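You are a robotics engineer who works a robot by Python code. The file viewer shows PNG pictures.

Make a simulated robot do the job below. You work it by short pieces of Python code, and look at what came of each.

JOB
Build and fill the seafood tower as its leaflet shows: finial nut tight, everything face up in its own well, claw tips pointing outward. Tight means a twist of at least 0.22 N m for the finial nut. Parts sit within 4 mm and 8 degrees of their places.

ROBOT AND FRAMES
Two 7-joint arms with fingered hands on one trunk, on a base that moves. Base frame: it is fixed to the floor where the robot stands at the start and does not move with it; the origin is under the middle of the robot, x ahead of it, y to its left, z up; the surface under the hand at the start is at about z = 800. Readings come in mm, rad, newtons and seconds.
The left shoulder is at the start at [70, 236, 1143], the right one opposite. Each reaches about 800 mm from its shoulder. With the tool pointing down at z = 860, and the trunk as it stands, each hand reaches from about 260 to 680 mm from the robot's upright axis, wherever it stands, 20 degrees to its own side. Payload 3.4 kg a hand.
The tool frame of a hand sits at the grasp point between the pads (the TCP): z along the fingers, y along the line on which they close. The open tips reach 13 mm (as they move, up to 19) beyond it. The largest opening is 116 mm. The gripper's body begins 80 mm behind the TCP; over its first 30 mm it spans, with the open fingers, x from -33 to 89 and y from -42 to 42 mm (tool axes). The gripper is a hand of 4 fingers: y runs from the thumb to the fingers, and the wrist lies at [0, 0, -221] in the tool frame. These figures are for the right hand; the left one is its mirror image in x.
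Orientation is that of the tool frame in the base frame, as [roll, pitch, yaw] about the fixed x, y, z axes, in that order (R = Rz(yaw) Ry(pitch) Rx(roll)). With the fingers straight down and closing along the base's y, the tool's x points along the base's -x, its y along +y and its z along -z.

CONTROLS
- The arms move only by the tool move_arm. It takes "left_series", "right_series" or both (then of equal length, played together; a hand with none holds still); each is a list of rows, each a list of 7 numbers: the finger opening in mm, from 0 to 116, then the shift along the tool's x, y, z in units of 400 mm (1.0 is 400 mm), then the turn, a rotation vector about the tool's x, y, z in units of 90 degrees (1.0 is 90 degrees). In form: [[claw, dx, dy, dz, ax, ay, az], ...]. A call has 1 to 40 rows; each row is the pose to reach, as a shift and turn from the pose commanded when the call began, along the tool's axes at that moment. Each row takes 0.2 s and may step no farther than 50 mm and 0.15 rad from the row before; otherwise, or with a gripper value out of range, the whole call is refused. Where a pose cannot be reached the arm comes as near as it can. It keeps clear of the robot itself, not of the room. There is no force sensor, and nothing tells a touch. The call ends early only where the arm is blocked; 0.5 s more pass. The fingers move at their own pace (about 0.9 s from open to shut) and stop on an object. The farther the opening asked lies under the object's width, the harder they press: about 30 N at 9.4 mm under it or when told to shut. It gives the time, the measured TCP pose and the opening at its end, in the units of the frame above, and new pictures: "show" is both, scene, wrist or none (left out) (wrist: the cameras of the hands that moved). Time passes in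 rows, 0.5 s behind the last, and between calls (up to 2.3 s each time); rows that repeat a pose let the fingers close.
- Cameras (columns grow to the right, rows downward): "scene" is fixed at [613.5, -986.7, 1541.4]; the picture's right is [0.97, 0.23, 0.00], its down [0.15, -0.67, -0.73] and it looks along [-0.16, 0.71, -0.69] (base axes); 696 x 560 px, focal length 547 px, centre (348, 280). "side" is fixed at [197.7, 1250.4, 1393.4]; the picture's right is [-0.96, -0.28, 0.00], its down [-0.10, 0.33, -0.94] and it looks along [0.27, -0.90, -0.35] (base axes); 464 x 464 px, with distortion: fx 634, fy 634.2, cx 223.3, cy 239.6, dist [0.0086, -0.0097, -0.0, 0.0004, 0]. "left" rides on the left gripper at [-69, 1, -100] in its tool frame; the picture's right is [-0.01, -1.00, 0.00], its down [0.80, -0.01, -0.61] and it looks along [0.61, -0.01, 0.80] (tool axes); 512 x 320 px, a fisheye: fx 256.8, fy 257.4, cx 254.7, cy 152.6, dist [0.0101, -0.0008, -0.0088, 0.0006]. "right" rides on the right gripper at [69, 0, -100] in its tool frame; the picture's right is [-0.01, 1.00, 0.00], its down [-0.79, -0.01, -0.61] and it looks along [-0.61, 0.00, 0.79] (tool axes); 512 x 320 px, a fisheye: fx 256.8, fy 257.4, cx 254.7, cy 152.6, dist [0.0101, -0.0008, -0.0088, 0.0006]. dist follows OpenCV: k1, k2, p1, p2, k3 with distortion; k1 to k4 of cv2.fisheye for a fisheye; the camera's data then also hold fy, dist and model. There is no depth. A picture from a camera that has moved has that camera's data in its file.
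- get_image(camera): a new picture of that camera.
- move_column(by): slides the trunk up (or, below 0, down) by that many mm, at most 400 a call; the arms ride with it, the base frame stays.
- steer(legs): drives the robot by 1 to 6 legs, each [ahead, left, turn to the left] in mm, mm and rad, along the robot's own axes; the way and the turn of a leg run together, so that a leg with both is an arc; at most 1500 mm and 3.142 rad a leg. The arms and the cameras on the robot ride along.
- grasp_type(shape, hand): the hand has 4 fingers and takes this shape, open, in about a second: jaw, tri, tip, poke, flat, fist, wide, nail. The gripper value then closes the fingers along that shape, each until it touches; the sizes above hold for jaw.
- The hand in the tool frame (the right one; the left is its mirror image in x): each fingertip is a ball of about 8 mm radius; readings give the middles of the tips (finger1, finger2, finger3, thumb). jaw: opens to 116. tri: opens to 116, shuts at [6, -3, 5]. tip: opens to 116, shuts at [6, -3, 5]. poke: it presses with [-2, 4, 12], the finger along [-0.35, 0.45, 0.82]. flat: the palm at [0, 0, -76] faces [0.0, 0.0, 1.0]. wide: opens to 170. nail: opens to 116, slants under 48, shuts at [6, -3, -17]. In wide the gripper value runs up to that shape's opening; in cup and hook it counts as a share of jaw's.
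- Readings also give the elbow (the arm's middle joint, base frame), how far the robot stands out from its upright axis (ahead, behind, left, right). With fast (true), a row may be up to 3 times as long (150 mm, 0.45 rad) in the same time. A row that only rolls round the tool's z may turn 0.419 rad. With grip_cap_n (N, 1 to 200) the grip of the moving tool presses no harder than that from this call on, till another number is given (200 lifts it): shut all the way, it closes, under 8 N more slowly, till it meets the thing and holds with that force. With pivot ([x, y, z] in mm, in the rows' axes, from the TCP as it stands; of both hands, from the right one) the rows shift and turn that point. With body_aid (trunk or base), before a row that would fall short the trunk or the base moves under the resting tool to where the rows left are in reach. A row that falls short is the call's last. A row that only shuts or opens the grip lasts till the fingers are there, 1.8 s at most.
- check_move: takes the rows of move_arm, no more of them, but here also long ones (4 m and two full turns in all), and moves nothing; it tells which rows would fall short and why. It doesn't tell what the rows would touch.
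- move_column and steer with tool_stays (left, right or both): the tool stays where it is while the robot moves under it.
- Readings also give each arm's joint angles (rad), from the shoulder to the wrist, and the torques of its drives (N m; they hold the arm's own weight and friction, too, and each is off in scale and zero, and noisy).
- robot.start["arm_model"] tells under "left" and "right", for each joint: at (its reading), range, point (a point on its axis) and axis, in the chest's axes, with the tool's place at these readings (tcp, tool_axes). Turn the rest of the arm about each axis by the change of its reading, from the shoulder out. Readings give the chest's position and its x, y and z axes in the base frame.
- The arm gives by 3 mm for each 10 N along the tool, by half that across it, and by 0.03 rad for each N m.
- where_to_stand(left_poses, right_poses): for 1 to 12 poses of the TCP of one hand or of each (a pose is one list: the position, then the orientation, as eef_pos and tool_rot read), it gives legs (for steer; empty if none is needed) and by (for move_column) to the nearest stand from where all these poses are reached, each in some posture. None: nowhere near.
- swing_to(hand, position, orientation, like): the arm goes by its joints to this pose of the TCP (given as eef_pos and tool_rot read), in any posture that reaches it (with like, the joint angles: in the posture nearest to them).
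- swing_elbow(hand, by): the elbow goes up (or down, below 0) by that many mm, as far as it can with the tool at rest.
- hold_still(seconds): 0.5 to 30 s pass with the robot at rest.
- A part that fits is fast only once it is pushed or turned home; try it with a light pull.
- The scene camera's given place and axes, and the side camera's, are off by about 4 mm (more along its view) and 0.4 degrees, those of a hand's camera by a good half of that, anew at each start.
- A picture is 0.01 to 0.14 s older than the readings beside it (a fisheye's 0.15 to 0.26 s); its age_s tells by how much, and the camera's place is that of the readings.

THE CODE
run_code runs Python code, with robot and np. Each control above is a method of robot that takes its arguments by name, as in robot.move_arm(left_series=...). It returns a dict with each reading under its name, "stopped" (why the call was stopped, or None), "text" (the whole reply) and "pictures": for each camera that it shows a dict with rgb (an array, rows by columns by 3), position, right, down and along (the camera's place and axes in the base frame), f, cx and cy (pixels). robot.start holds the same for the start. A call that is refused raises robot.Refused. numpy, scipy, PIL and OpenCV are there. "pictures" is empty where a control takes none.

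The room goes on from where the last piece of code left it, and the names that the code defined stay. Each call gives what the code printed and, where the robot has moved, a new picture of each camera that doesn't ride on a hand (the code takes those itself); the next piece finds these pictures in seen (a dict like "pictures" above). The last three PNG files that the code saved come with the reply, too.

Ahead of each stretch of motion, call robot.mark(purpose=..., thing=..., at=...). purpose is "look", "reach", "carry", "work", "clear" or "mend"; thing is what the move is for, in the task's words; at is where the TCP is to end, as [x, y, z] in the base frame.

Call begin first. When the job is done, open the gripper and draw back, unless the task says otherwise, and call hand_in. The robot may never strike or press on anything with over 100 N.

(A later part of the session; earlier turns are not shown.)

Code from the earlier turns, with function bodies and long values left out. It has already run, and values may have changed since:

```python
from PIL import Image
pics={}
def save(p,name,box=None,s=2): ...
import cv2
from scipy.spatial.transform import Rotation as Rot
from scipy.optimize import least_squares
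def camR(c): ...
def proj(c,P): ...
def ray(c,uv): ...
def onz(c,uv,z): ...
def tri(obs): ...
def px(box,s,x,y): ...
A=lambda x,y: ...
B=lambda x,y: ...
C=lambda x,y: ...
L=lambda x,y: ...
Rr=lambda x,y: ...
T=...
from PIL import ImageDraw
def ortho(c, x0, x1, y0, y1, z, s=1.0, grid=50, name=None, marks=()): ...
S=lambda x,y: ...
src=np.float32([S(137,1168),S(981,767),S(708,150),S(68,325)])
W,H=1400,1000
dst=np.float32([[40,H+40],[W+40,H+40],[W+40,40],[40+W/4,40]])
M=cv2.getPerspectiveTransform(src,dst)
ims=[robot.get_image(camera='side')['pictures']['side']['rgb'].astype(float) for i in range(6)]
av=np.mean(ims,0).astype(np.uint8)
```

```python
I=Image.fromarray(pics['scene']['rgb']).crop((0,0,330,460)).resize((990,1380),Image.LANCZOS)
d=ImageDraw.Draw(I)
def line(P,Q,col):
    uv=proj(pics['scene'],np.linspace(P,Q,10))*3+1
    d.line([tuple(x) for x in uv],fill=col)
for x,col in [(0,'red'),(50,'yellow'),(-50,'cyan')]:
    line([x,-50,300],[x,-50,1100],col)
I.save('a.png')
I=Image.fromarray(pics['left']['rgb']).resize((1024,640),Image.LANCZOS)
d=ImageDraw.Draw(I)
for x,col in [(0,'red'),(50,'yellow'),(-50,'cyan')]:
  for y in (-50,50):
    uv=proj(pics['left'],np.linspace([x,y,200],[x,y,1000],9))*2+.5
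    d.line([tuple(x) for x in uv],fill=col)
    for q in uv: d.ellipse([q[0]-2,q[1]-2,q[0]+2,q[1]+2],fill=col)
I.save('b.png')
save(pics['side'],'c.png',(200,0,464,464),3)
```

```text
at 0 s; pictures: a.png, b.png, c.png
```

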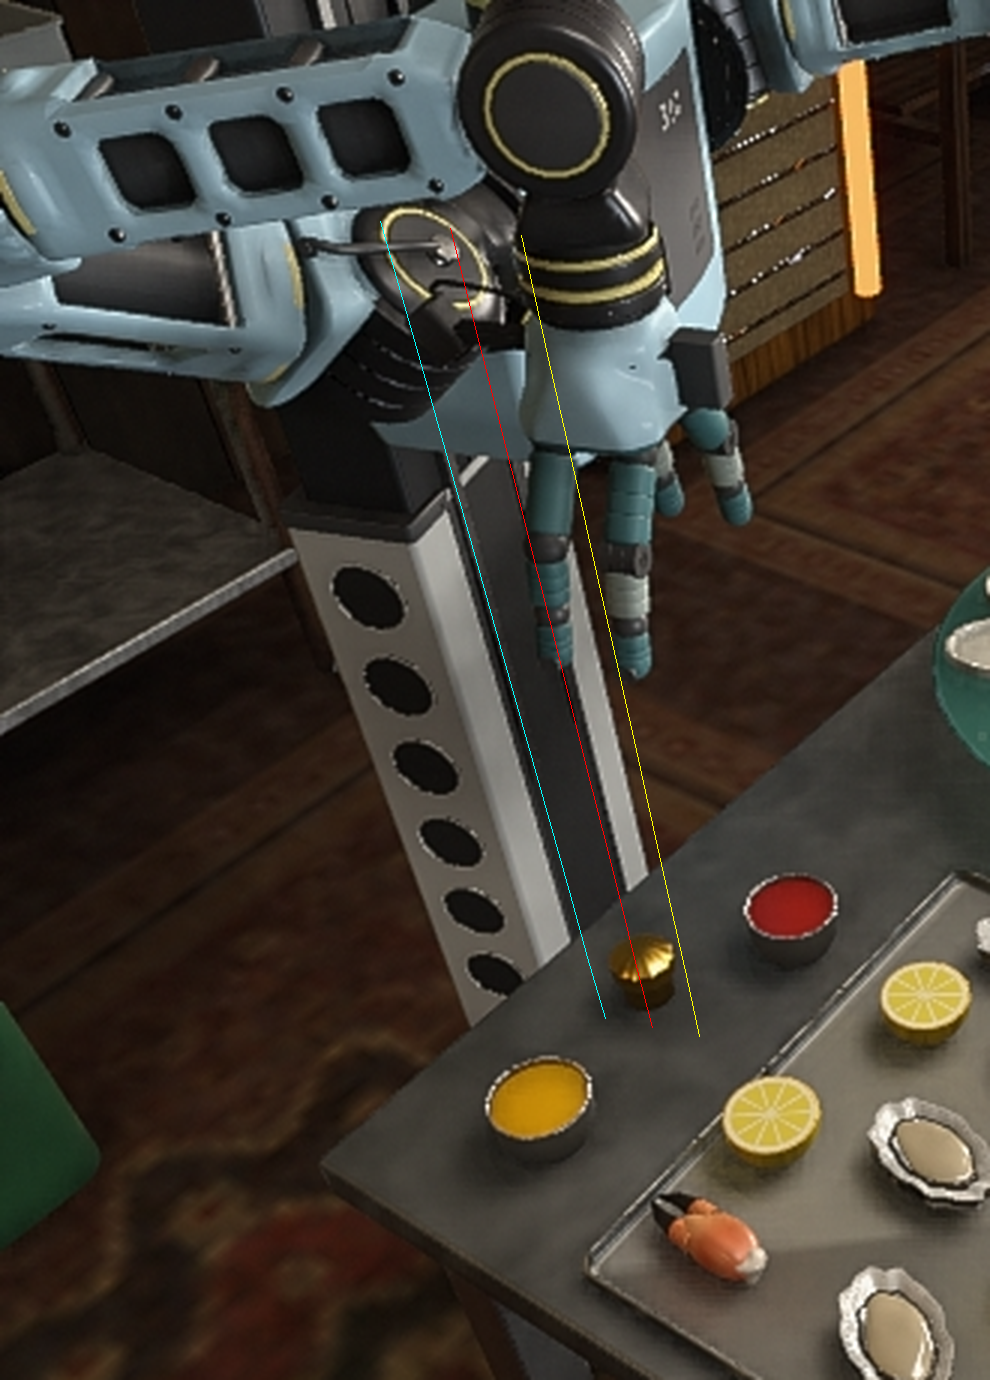

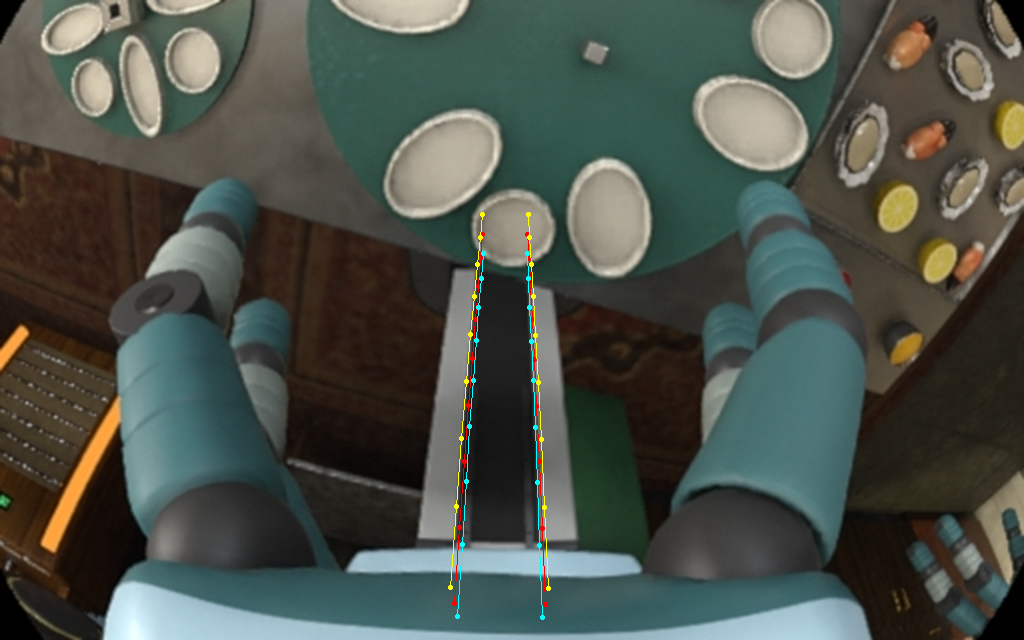

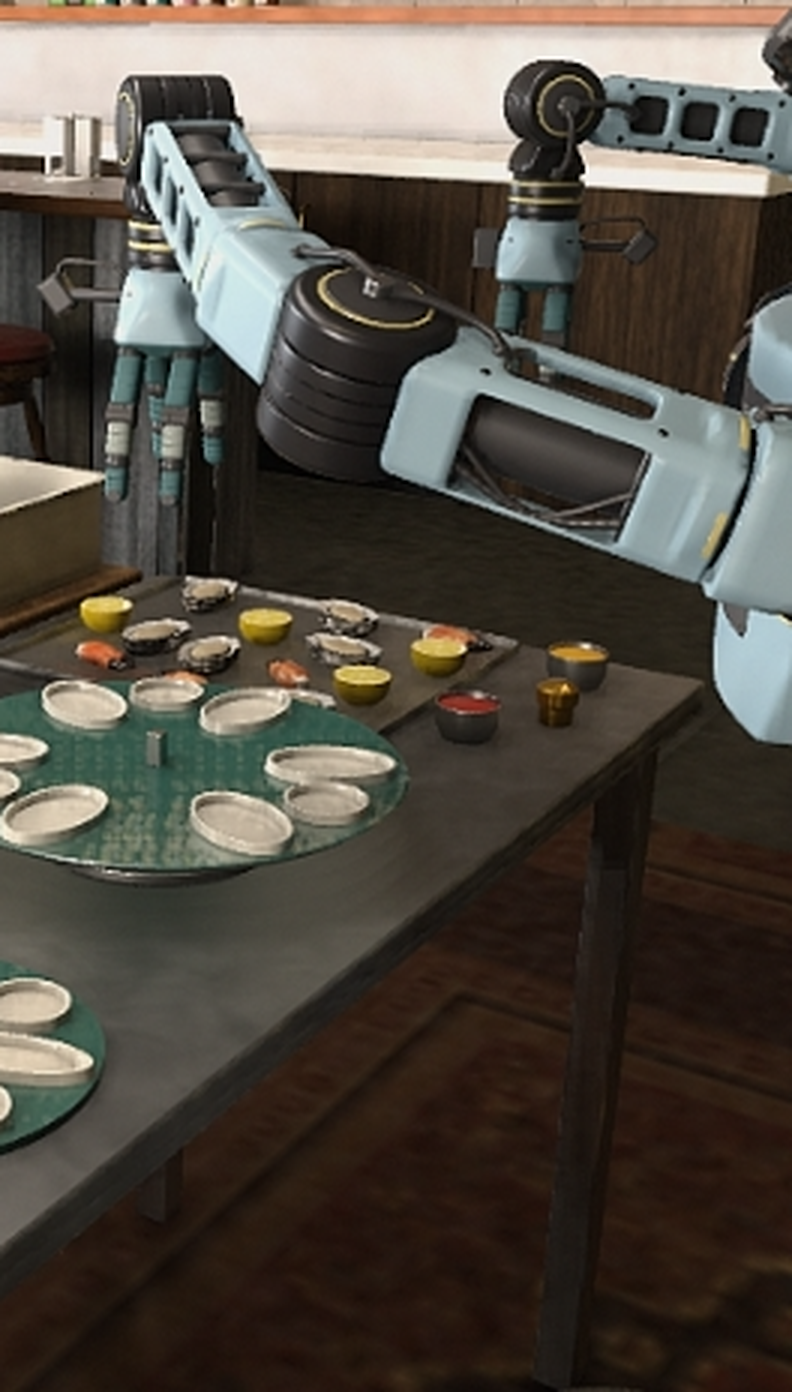

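```python
AM=robot.start['arm_model']
def fk(side,q,full=False):
    m=AM[side];R=np.eye(3);t=np.zeros(3);pts=[]
    for i in range(7):
        a=np.array(m['axis'][i]);a=a/np.linalg.norm(a);p=np.array(m['point'][i])
        pts.append(R@p+t)
        Ri=Rot.from_rotvec(a*(q[i]-m['at'][i])).as_matrix()
        t=R@(p-Ri@p)+t;R=R@Ri
    P=R@np.array(m['tcp'])+t;Rt=R@np.array(m['tool_axes']).T
    return (P,Rt,pts) if full else (P,Rt)
def Rz(d): return Rot.from_euler('z',d,degrees=True).as_matrix()
R0=np.diag([-1.,1,-1])
def down(yaw): return Rz(yaw)@R0   # yaw 0: as at start
def eul(R): return Rot.from_matrix(R).as_euler('xyz').tolist()
def ik(side,P,R,q0,chest=(0,0,1144),head=0,w=0.5):
    Pc=Rz(-head)@(np.array(P,float)-chest);Rc=Rz(-head)@R
    lo,hi=np.array(AM[side]['range']).T
    def f(q):
        p,r=fk(side,q)
        return np.concatenate([p-Pc,300*Rot.from_matrix(r@Rc.T).as_rotvec(),w*(q-q0)])
    s=least_squares(f,np.clip(q0,lo+.031,hi-.031),bounds=(lo+.03,hi-.03),max_nfev=60)
    return s.x,np.linalg.norm(s.fun[:6])
qR=np.array(AM['right']['at']);qL=np.array(AM['left']['at'])
c0=np.array([515,-60.])
pol=lambda r,a:c0+r*np.array([np.cos(np.radians(a)),np.sin(np.radians(a))])
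tg={'O1':(455,-330,815),'O3':(450,-605,815),'O5':(620,-490,815),'O6':(600,-640,815),'red':(302,-342,820),'yel':(223,-512,820),'white':(735,-204,820),'post':(753,-302,935),'nut':(237,-402,825),'lem4':(682,-534,820),'lem2':(344,-492,820),'cl':(335,-565,812),
 'w11':(*pol(132,11),875),'w71':(*pol(132,71),875),'w131':(*pol(132,131),875),'w191':(*pol(132,191),875),'r41':(*pol(146,41),875),'r161':(*pol(146,161),875),'postin':(515,-60,1020),'top':(515,-60,1070),'top71':(*pol(80,71),1050),'top161':(*pol(80,161),1050)}
for ch,hd in [((140,0,1144),0),((140,-20,1144),0),((160,-20,1200),0),((140,-20,1250),0)]:
    print(ch,hd)
    out=[]
    for k,P in tg.items():
        q,e=ik('right',P,down(0),qR,ch,hd)
        out.append(f"{k}:{e:.0f} el{q[3]:.2f} w{q[5]:.2f} j7 {q[6]:.1f}")
    print(' | '.join(out))
print(onz(pics['side'],(200+716/3,620/3),1000))
for y in (60,100,140):
    c=pics['side']
    for uv in [(200+716/3,650/3),(200+765/3,742/3)]:
        d=ray(c,uv);print(y,(c['position']+d*(y-c['position'][1])/d[1]).round())
```

```text
(140, 0, 1144) 0
O1:0 el2.31 w1.24 j7 2.3 | O3:0 el1.53 w1.00 j7 1.3 | O5:0 el1.28 w1.49 j7 1.6 | O6:0 el0.47 w1.43 j7 1.0 | red:56 el2.48 w0.23 j7 2.3 | yel:0 el2.27 w0.65 j7 1.2 | white:0 el0.96 w1.55 j7 2.1 | post:28 el1.14 w1.24 j7 1.9 | nut:38 el2.48 w0.05 j7 1.0 | lem4:0 el0.56 w1.46 j7 1.3 | lem2:0 el2.22 w0.71 j7 1.6 | cl:0 el1.95 w0.73 j7 1.3 | w11:98 el1.87 w1.00 j7 2.7 | w71:141 el2.12 w0.95 j7 3.0 | w131:116 el2.27 w0.98 j7 3.0 | w191:57 el2.47 w0.86 j7 3.0 | r41:139 el1.97 w0.95 j7 2.8 | r161:96 el2.33 w1.00 j7 3.0 | postin:12 el2.02 w1.50 j7 2.9 | top:14 el1.96 w1.63 j7 2.9 | top71:77 el1.98 w1.44 j7 2.9 | top161:32 el2.19 w1.33 j7 3.0
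(140, -20, 1144) 0
O1:0 el2.34 w0.94 j7 2.5 | O3:0 el1.62 w0.98 j7 1.4 | O5:0 el1.35 w1.50 j7 1.7 | O6:0 el0.72 w1.45 j7 1.1 | red:66 el2.48 w0.32 j7 2.4 | yel:0 el2.35 w0.61 j7 1.3 | white:0 el0.95 w1.54 j7 2.1 | post:32 el1.18 w1.23 j7 1.9 | nut:53 el2.48 w0.03 j7 1.0 | lem4:0 el0.72 w1.49 j7 1.4 | lem2:0 el2.29 w0.70 j7 1.7 | cl:0 el2.03 w0.71 j7 1.4 | w11:111 el1.89 w0.98 j7 2.7 | w71:157 el2.12 w0.94 j7 3.0 | w131:131 el2.27 w0.96 j7 3.0 | w191:67 el2.42 w0.91 j7 3.0 | r41:154 el1.99 w0.94 j7 2.8 | r161:108 el2.33 w0.99 j7 3.0 | postin:27 el2.03 w1.47 j7 3.0 | top:29 el1.97 w1.60 j7 3.0 | top71:92 el1.99 w1.41 j7 2.9 | top161:47 el2.18 w1.32 j7 3.0
(160, -20, 1200) 0
O1:0 el2.30 w0.81 j7 2.6 | O3:0 el1.59 w0.83 j7 1.3 | O5:0 el1.35 w1.35 j7 1.7 | O6:0 el0.72 w1.32 j7 1.1 | red:42 el2.48 w0.58 j7 2.8 | yel:0 el2.25 w0.33 j7 1.5 | white:0 el1.00 w1.45 j7 2.1 | post:0 el1.04 w1.66 j7 1.9 | nut:26 el2.48 w0.85 j7 1.7 | lem4:0 el0.77 w1.37 j7 1.4 | lem2:0 el2.22 w0.53 j7 1.8 | cl:0 el1.97 w0.50 j7 1.4 | w11:123 el1.97 w0.85 j7 2.8 | w71:172 el2.17 w0.82 j7 3.0 | w131:152 el2.31 w0.83 j7 3.0 | w191:88 el2.36 w0.86 j7 3.0 | r41:166 el2.05 w0.82 j7 2.9 | r161:129 el2.37 w0.83 j7 3.0 | postin:30 el2.12 w1.31 j7 3.0 | top:25 el2.07 w1.45 j7 3.0 | top71:89 el2.08 w1.28 j7 3.0 | top161:58 el2.29 w1.17 j7 3.0
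(140, -20, 1250) 0
O1:0 el2.11 w1.22 j7 2.4 | O3:0 el1.41 w0.86 j7 1.4 | O5:0 el1.11 w1.26 j7 1.6 | O6:9 el0.20 w1.20 j7 0.9 | red:0 el2.47 w0.82 j7 2.8 | yel:0 el2.12 w0.30 j7 1.8 | white:0 el0.58 w1.29 j7 1.9 | post:0 el0.78 w1.53 j7 1.8 | nut:0 el2.44 w0.58 j7 2.5 | lem4:7 el0.20 w1.23 j7 1.1 | lem2:0 el2.07 w0.51 j7 2.0 | cl:0 el1.82 w0.44 j7 1.5 | w11:154 el1.96 w0.73 j7 2.7 | w71:197 el2.16 w0.72 j7 3.0 | w131:170 el2.30 w0.73 j7 3.0 | w191:96 el2.34 w0.74 j7 3.0 | r41:194 el2.04 w0.72 j7 2.9 | r161:142 el2.35 w0.73 j7 3.0 | postin:41 el2.13 w1.16 j7 3.0 | top:32 el2.09 w1.31 j7 3.0 | top71:99 el2.09 w1.15 j7 3.0 | top161:62 el2.22 w1.20 j7 3.0
[ 124.88885354  -89.97495349 1000.        ]
60 [ 131.   60. 1025.]
60 [ 95.  60. 968.]
100 [ 133.  100. 1037.]
100 [ 99. 100. 982.]
140 [ 135.  140. 1050.]
140 [102. 140. 996.]
at 0 s; pictures: none, as the robot has not moved
```

```python
np.set_printoptions(suppress=True,linewidth=160,precision=2)
for s in ('left','right'):
    P,R,pts=fk(s,np.zeros(7),True);print(s,P,R,np.array(pts))
for ch,hd in [((140,0,1144),0),((140,20,1240),0)]:
    print(ch,hd)
    for k,P in tg.items():
        best=[]
        for yaw in (0,90,180,-90):
            b=None
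            for q0 in ([1.8,.1,1.3,1.1,1.4,1.9,0],[1.2,.8,0,1.5,0,1.5,0],[1.8,0.3,-1.3,1.1,-1.4,1.5,0],qR):
                q,e=ik('right',P,down(yaw),np.array(q0),ch,hd,w=.2)
                if b is None or e<b[1]-.5:b=(q,e)
            best.append(f"{yaw}:e{b[1]:.0f} j7={b[0][6]:.1f}")
        print(k,best,b[0])
```

```text
left [  69.52  236.58 -798.4 ] [[-0.  1.  0.]
 [ 1.  0. -0.]
 [-0.  0. -1.]] [[  67.7   170.8     0.  ]
 [  67.69  237.7    -0.09]
 [  67.89  237.63  -82.08]
 [  97.01  237.34 -273.51]
 [  68.58  237.23 -370.65]
 [  69.03  236.9  -577.  ]
 [  69.14  236.8  -632.  ]]
right [  69.27 -235.6  -797.91] [[-0.  1.  0.]
 [ 1.  0. -0.]
 [-0.  0. -1.]] [[  67.7  -167.5     0.5 ]
 [  67.7  -234.4     0.6 ]
 [  67.84 -234.42  -81.49]
 [  96.87 -234.76 -272.92]
 [  68.38 -234.87 -370.14]
 [  68.84 -235.24 -576.51]
 [  69.   -235.36 -631.51]]
(140, 0, 1144) 0
O1 ['0:e0 j7=2.3', '90:e0 j7=0.8', '180:e0 j7=-0.8', '-90:e0 j7=-2.4'] [ 0.38  1.6  -0.8   2.31 -1.84  1.25 -2.37]
O3 ['0:e0 j7=-0.2', '90:e0 j7=-1.7', '180:e0 j7=-3.0', '-90:e0 j7=1.4'] [1.42 0.17 1.79 1.53 1.71 1.37 1.41]
O5 ['0:e0 j7=0.4', '90:e0 j7=-1.2', '180:e0 j7=-2.6', '-90:e0 j7=2.0'] [ 1.33 -0.14  1.6   1.28  1.78  1.45  1.98]
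O6 ['0:e0 j7=0.5', '90:e0 j7=-1.0', '180:e0 j7=-2.6', '-90:e0 j7=2.1'] [1.34 0.54 1.68 0.47 1.67 1.4  2.11]
red ['0:e56 j7=-0.6', '90:e56 j7=-2.1', '180:e56 j7=-0.8', '-90:e56 j7=1.0'] [ 1.72 -0.37  2.24  2.48  1.89  1.12  1.02]
yel ['0:e0 j7=-1.0', '90:e0 j7=-2.5', '180:e0 j7=-2.1', '-90:e0 j7=0.6'] [1.44 0.26 1.94 2.27 1.88 1.4  0.56]
white ['0:e0 j7=1.3', '90:e0 j7=-0.2', '180:e0 j7=-1.8', '-90:e0 j7=2.9'] [ 1.78 -0.37  2.53  0.96  0.81  1.04  2.87]
post ['0:e0 j7=1.0', '90:e0 j7=-0.5', '180:e0 j7=-2.1', '-90:e0 j7=2.6'] [ 1.57 -0.32  1.51  0.85  1.61  1.61  2.62]
nut ['0:e38 j7=-0.6', '90:e38 j7=-2.2', '180:e39 j7=-3.0', '-90:e38 j7=1.0'] [ 0.77 -0.25  1.8   2.48  2.34  1.98  0.95]
lem4 ['0:e0 j7=0.7', '90:e0 j7=-0.8', '180:e0 j7=-2.4', '-90:e0 j7=2.3'] [1.38 0.26 1.64 0.56 1.66 1.41 2.31]
lem2 ['0:e0 j7=-0.5', '90:e0 j7=-2.0', '180:e0 j7=-2.4', '-90:e0 j7=1.0'] [ 1.44 -0.13  1.87  2.22  1.87  1.4   1.01]
cl ['0:e0 j7=-0.5', '90:e0 j7=-2.0', '180:e0 j7=-2.6', '-90:e0 j7=1.0'] [1.44 0.15 1.87 1.95 1.8  1.36 1.  ]
w11 ['0:e0 j7=2.7', '90:e0 j7=1.1', '180:e0 j7=-0.5', '-90:e0 j7=-2.1'] [ 1.42  0.3  -1.51  1.37 -1.71  1.55 -2.07]
w71 ['0:e0 j7=3.0', '90:e0 j7=1.4', '180:e0 j7=-0.2', '-90:e0 j7=-1.7'] [ 1.46  0.09 -1.6   1.49 -1.68  1.53 -1.73]
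w131 ['0:e0 j7=-2.9', '90:e0 j7=1.8', '180:e0 j7=0.2', '-90:e0 j7=-1.3'] [ 1.53  0.19 -1.69  2.03 -1.67  1.47 -1.3 ]
w191 ['0:e4 j7=-2.9', '90:e4 j7=1.7', '180:e4 j7=0.2', '-90:e4 j7=-1.4'] [ 1.12  0.67 -1.42  2.48 -1.89  1.76 -1.38]
r41 ['0:e0 j7=2.7', '90:e0 j7=1.2', '180:e0 j7=-0.4', '-90:e0 j7=-2.0'] [ 1.46  0.1  -1.58  1.26 -1.67  1.52 -1.97]
r161 ['0:e0 j7=-2.7', '90:e0 j7=1.9', '180:e0 j7=0.4', '-90:e0 j7=-1.1'] [ 1.64  0.32 -1.79  2.32 -1.66  1.38 -1.14]
postin ['0:e0 j7=2.9', '90:e0 j7=1.5', '180:e0 j7=-0.1', '-90:e0 j7=-1.7'] [ 1.55  0.51 -1.24  1.98 -1.46  1.87 -1.67]
top ['0:e0 j7=2.8', '90:e0 j7=1.5', '180:e0 j7=-0.1', '-90:e0 j7=-1.7'] [ 1.64  0.48 -1.18  1.9  -1.36  1.95 -1.66]
top71 ['0:e0 j7=2.8', '90:e0 j7=1.4', '180:e0 j7=-0.1', '-90:e0 j7=-1.7'] [ 1.68  0.23 -1.3   1.64 -1.44  1.86 -1.69]
top161 ['0:e0 j7=-2.9', '90:e0 j7=1.8', '180:e0 j7=0.2', '-90:e0 j7=-1.4'] [ 1.55  0.38 -1.12  2.13 -1.34  1.95 -1.36]
(140, 20, 1240) 0
O1 ['0:e0 j7=-0.2', '90:e0 j7=-1.8', '180:e0 j7=-2.3', '-90:e0 j7=1.4'] [ 1.76 -0.37  2.51  2.09  1.9   0.74  1.37]
O3 ['0:e0 j7=-0.1', '90:e0 j7=-1.6', '180:e0 j7=-3.0', '-90:e0 j7=1.5'] [1.24 0.31 1.96 1.24 1.79 1.21 1.49]
O5 ['0:e0 j7=0.5', '90:e0 j7=-1.1', '180:e0 j7=-2.6', '-90:e0 j7=2.1'] [1.17 0.03 1.67 0.98 1.87 1.28 2.07]
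O6 ['0:e28 j7=0.7', '90:e28 j7=-0.9', '180:e28 j7=-2.5', '-90:e28 j7=2.2'] [1.11 0.66 1.77 0.2  1.75 1.19 2.21]
red ['0:e0 j7=-0.7', '90:e0 j7=-2.3', '180:e0 j7=-0.5', '-90:e0 j7=0.7'] [ 1.56 -0.25  2.51  2.44  2.37  1.03  0.72]
yel ['0:e0 j7=-0.8', '90:e0 j7=-2.2', '180:e0 j7=-2.2', '-90:e0 j7=0.6'] [1.29 0.36 2.21 2.01 2.06 1.23 0.6 ]
white ['0:e0 j7=1.3', '90:e0 j7=-0.3', '180:e0 j7=-1.9', '-90:e0 j7=2.8'] [ 1.23 -0.37  1.63  0.67  1.63  1.21  2.82]
post ['0:e0 j7=1.1', '90:e0 j7=-0.5', '180:e0 j7=-2.1', '-90:e0 j7=2.6'] [ 1.42 -0.23  1.58  0.74  1.64  1.44  2.63]
nut ['0:e0 j7=-0.8', '90:e0 j7=-2.2', '180:e0 j7=-0.7', '-90:e0 j7=0.5'] [1.33 0.01 2.34 2.37 2.32 1.26 0.54]
lem4 ['0:e21 j7=0.9', '90:e21 j7=-0.7', '180:e21 j7=-2.2', '-90:e21 j7=2.4'] [1.17 0.45 1.63 0.2  1.77 1.21 2.45]
lem2 ['0:e0 j7=-0.5', '90:e0 j7=-1.9', '180:e0 j7=-1.7', '-90:e0 j7=1.0'] [1.35 0.02 2.11 1.97 2.01 1.19 1.  ]
cl ['0:e0 j7=-0.5', '90:e0 j7=-1.9', '180:e0 j7=-2.6', '-90:e0 j7=1.1'] [1.27 0.26 2.07 1.69 1.93 1.21 1.05]
w11 ['0:e0 j7=2.6', '90:e0 j7=1.0', '180:e0 j7=-0.6', '-90:e0 j7=-2.1'] [ 1.28  0.32 -1.61  1.3  -1.8   1.37 -2.12]
w71 ['0:e0 j7=2.9', '90:e0 j7=1.3', '180:e0 j7=-0.2', '-90:e0 j7=-1.8'] [ 1.31  0.12 -1.72  1.45 -1.81  1.36 -1.77]
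w131 ['0:e0 j7=-2.9', '90:e0 j7=1.6', '180:e0 j7=0.2', '-90:e0 j7=-1.3'] [ 1.31  0.25 -1.83  1.98 -1.94  1.38 -1.35]
w191 ['0:e0 j7=3.0', '90:e0 j7=1.4', '180:e0 j7=-1.4', '-90:e0 j7=-1.4'] [ 1.12  0.78 -1.78  2.4  -2.17  1.47 -1.45]
r41 ['0:e0 j7=2.7', '90:e0 j7=1.1', '180:e0 j7=-0.5', '-90:e0 j7=-2.0'] [ 1.46  0.09 -1.89  1.21 -1.56  1.22 -2.  ]
r161 ['0:e0 j7=-2.8', '90:e0 j7=1.6', '180:e0 j7=0.2', '-90:e0 j7=-1.2'] [ 1.43  0.36 -2.    2.26 -1.99  1.29 -1.16]
postin ['0:e0 j7=3.0', '90:e0 j7=1.4', '180:e0 j7=-0.2', '-90:e0 j7=-1.7'] [ 1.3   0.62 -1.3   2.07 -1.71  1.77 -1.73]
top ['0:e0 j7=2.9', '90:e0 j7=1.4', '180:e0 j7=-0.1', '-90:e0 j7=-1.7'] [ 1.36  0.59 -1.2   2.06 -1.6   1.87 -1.71]
top71 ['0:e0 j7=2.9', '90:e0 j7=1.4', '180:e0 j7=-0.1', '-90:e0 j7=-1.7'] [ 1.47  0.33 -1.38  1.79 -1.62  1.74 -1.7 ]
top161 ['0:e0 j7=2.9', '90:e0 j7=1.7', '180:e0 j7=0.1', '-90:e0 j7=-1.4'] [ 1.34  0.53 -1.27  2.28 -1.6   1.84 -1.43]
at 0 s; pictures: none, as the robot has not moved
```

```python
LOG=[]   # all pictures with readings
last=robot.start
for c in pics: LOG.append(dict(cam=c,p=pics[c],st=robot.start,tag='start'))
def state(r=None):
    r=r or last
    for s in ('left','right'):
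        print(s,r[s+'_eef_pos'],r[s+'_tool_rot'],'w',r[s+'_grip_width'],'q',r[s+'_joint angles'],'tq',r[s+'_joint torques'],'el',r[s+'_elbow'])
    print('stopped',r['stopped'],'t',r['t'],'chest',r['chest position'],'base',r['robot x, y, heading'])
def snap(c,tag=''):
    p=robot.get_image(camera=c)['pictures'][c]
    LOG.append(dict(cam=c,p=p,st=last,tag=tag));return p
robot.mark(purpose='reach',thing='oysters on the tray',at=[418,-399,1103])
last=robot.steer(legs=[[140,-15,0]])
state()
pl=snap('left','stand');pr=snap('right','stand')
save(pl,'l.png');save(pr,'r.png')
```

```text
left [634.5, -20.1, 1101.1] [3.139, -0.002, -3.137] w 115.8 q [1.803, 0.079, -1.299, 1.11, -1.484, 1.93, -0.492] tq [15.97, -0.48, 4.75, 0.34, 0.06, -0.08, 0.01] el [475.7, 215.9, 1214.7]
right [418.4, -398.0, 1103.7] [3.14, -0.001, -3.138] w 116.0 q [0.744, 2.196, -0.318, 2.21, -0.901, 1.681, 1.915] tq [1.53, 5.36, 4.65, -3.36, -0.05, -0.04, 0.03] el [129.8, -477.7, 1274.7]
stopped None t 2.1 chest [140.5, -16.4, 1143.6] base [139.5, -16.0, 0.003]
at 2 s; pictures: scene, side, l.png, r.png
```

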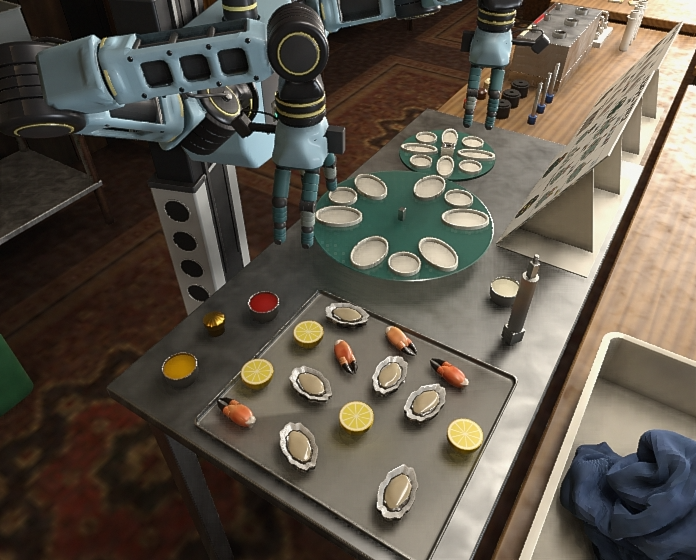

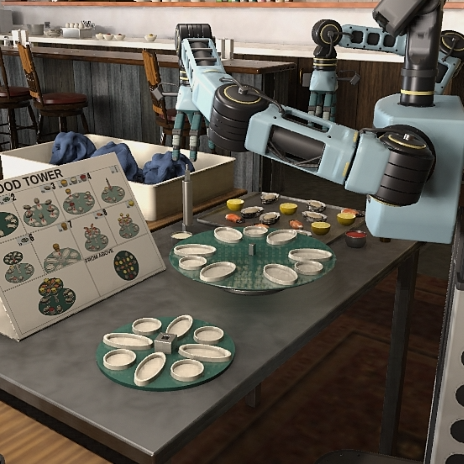

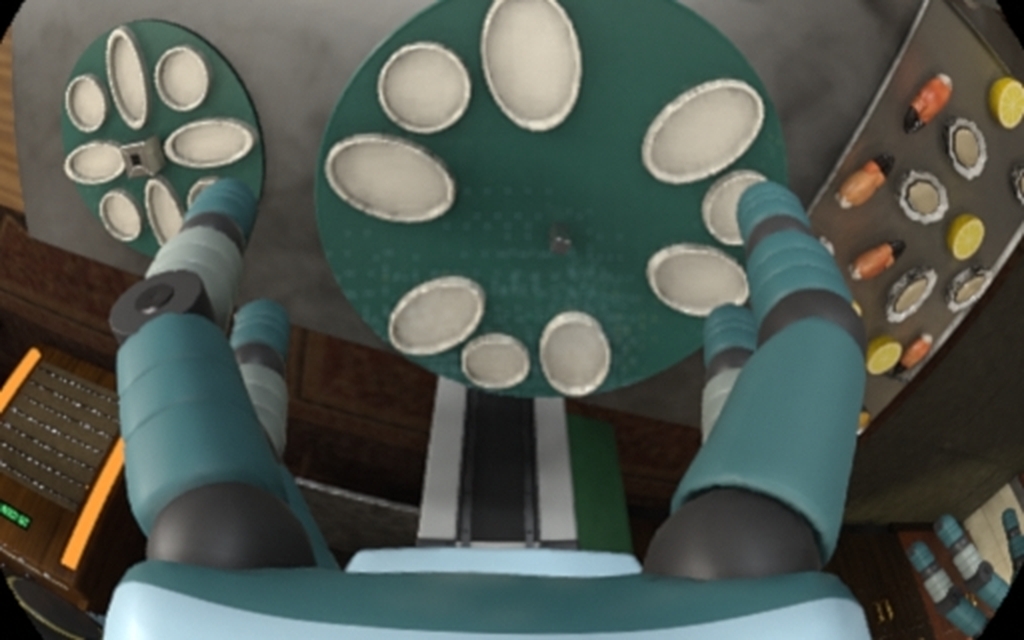

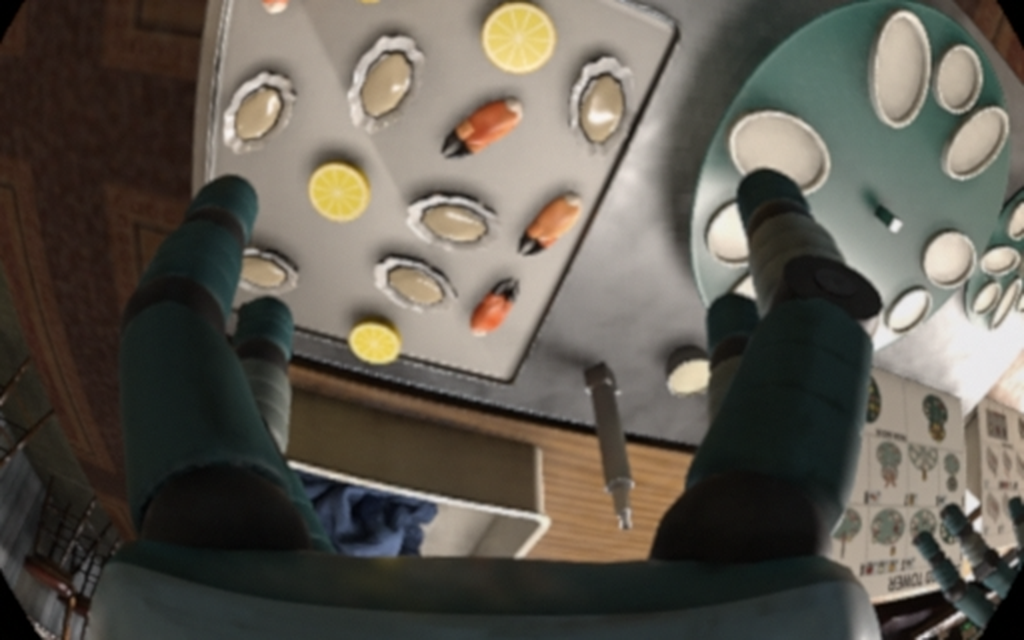

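```python
from scipy import ndimage as ndi
def patch(c,P,half=60,s=3):
    n=int(2*half*s);ii,jj=np.mgrid[0:n,0:n]
    X=np.stack([P[0]+half-(ii+.5)/s,P[1]+half-(jj+.5)/s,np.full(ii.shape,P[2],float)],-1)
    uv=proj(c,X.reshape(-1,3)).reshape(n,n,2).astype(np.float32)
    return cv2.remap(c['rgb'],uv[...,0],uv[...,1],cv2.INTER_CUBIC),X
def sheet(ims,name,cols=6,labels=None):
    h=max(i.shape[0] for i in ims);w=max(i.shape[1] for i in ims);rows=(len(ims)+cols-1)//cols
    S=Image.new('RGB',(w*cols,h*rows));d=ImageDraw.Draw(S)
    for k,i in enumerate(ims):
        S.paste(Image.fromarray(i),((k%cols)*w,(k//cols)*h))
        if labels:d.text(((k%cols)*w+2,(k//cols)*h+2),labels[k],fill=(255,0,255))
    S.save(name)
def seg_well(c,P,half=60,s=2):
    im,X=patch(c,P,half,s);f=im.astype(float)
    g=f[...,0]  # red channel: green plate is dark in red
    n=im.shape[0];ins=np.median(g[n//2-15:n//2+15,n//2-15:n//2+15])
    rg=(f[...,0]-f[...,1])/(f[...,1]+10)
    m=(rg>-0.10)&(g>ins*0.45)
    m=ndi.binary_fill_holes(m)
    # split touching wells
    dt=ndi.distance_transform_edt(np.pad(m,1))[1:-1,1:-1]
    core=dt>14*s;lab,_=ndi.label(core);k=lab[n//2,n//2]
    if k==0:return None
    mm=(ndi.distance_transform_edt(lab!=k)<=14.5*s)&m
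    return im,X,mm
def cen(X,m):
    p=X[m];c=p.mean(0);C=np.cov(p[:,:2].T);w,v=np.linalg.eigh(C)
    return c,4*np.sqrt(w[::-1]),np.degrees(np.arctan2(v[1,1],v[0,1]))%180
def outline(im,m):
    o=im.copy();e=m^ndi.binary_erosion(m);o[e]=(255,0,255);return o
F={}
for a in (11,71,131,191,251,311):F[f'w{a}']=np.array([*pol(132,a),858])
for a in (41,161,281):F[f'r{a}']=np.array([*pol(146,a),858])
for a in (45,135,225,315):F[f's{a}']=np.array([582+88*np.cos(np.radians(a)),310+88*np.sin(np.radians(a)),812])
for a in (0,90,180,270):F[f't{a}']=np.array([582+70*np.cos(np.radians(a)),310+70*np.sin(np.radians(a)),812])
ims=[];lb=[];cand={}
for i,e in enumerate(LOG):
    for k,P in F.items():
        uv=proj(e['p'],P)[0];h,w=e['p']['rgb'].shape[:2]
        if not(8<uv[0]<w-8 and 8<uv[1]<h-8):continue
        r=seg_well(e['p'],P,60,1.25)
        if r is None:continue
        im,X,m=r;c,ax,an=cen(X,m);cand[(i,k)]=(proj(e['p'],c)[0],c,ax,an)
        ims.append(outline(im,m));lb.append(f'{i} {k}')
sheet(ims,'a.png',10,lb)
print([ (i,e['cam']) for i,e in enumerate(LOG)])
```

```text
[(0, 'scene'), (1, 'side'), (2, 'left'), (3, 'right'), (4, 'left'), (5, 'right')]
at 2 s; pictures: a.png
```

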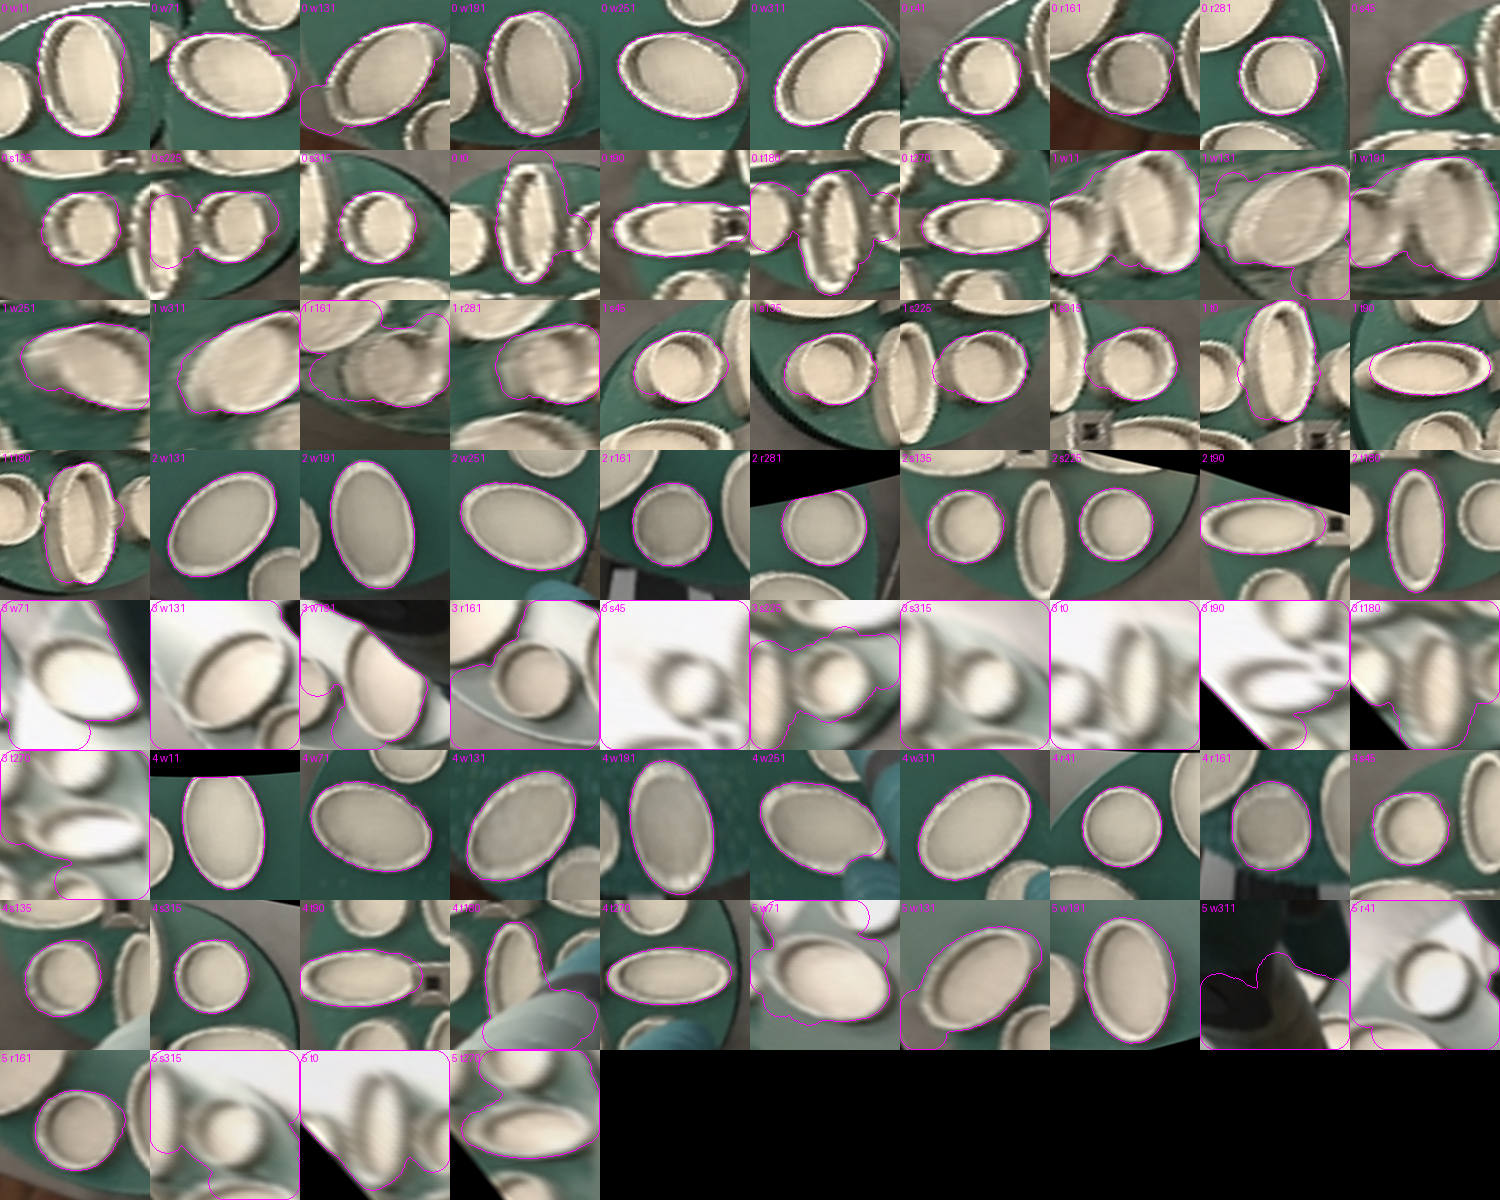

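```python
G={'lem1':(403,-391,828),'lem2':(344,-492,828),'lem3':(520,-539,828),'lem4':(682,-534,828),
'O1':(457,-328,823),'O2':(437,-498,823),'O3':(450,-601,823),'O4':(558,-446,823),'O5':(620,-485,823),'O6':(601,-638,823),
'C1':(338,-562,815),'C2':(475,-417,815),'C3':(562,-362,815),'C4':(652,-413,815),'red':(302,-342,830),'yel':(223,-512,830),'white':(735,-204,830),'nut':(237,-402,830)}
for part,name in ((list(G)[:4]+list(G)[14:],'a.png'),(list(G)[4:10],'b.png'),(list(G)[10:14],'c.png')):
    ims=[];lb=[]
    for k in part:
        for i in (0,3,5,4,1):
            im,X=patch(LOG[i]['p'],G[k],55,2);im=im.copy()
            im[110,100:121]=(0,255,255);im[100:121,110]=(0,255,255)
            ims.append(im);lb.append(f'{i} {k}')
    sheet(ims,name,5,lb)
```

```text
at 2 s; pictures: a.png, b.png, c.png
```

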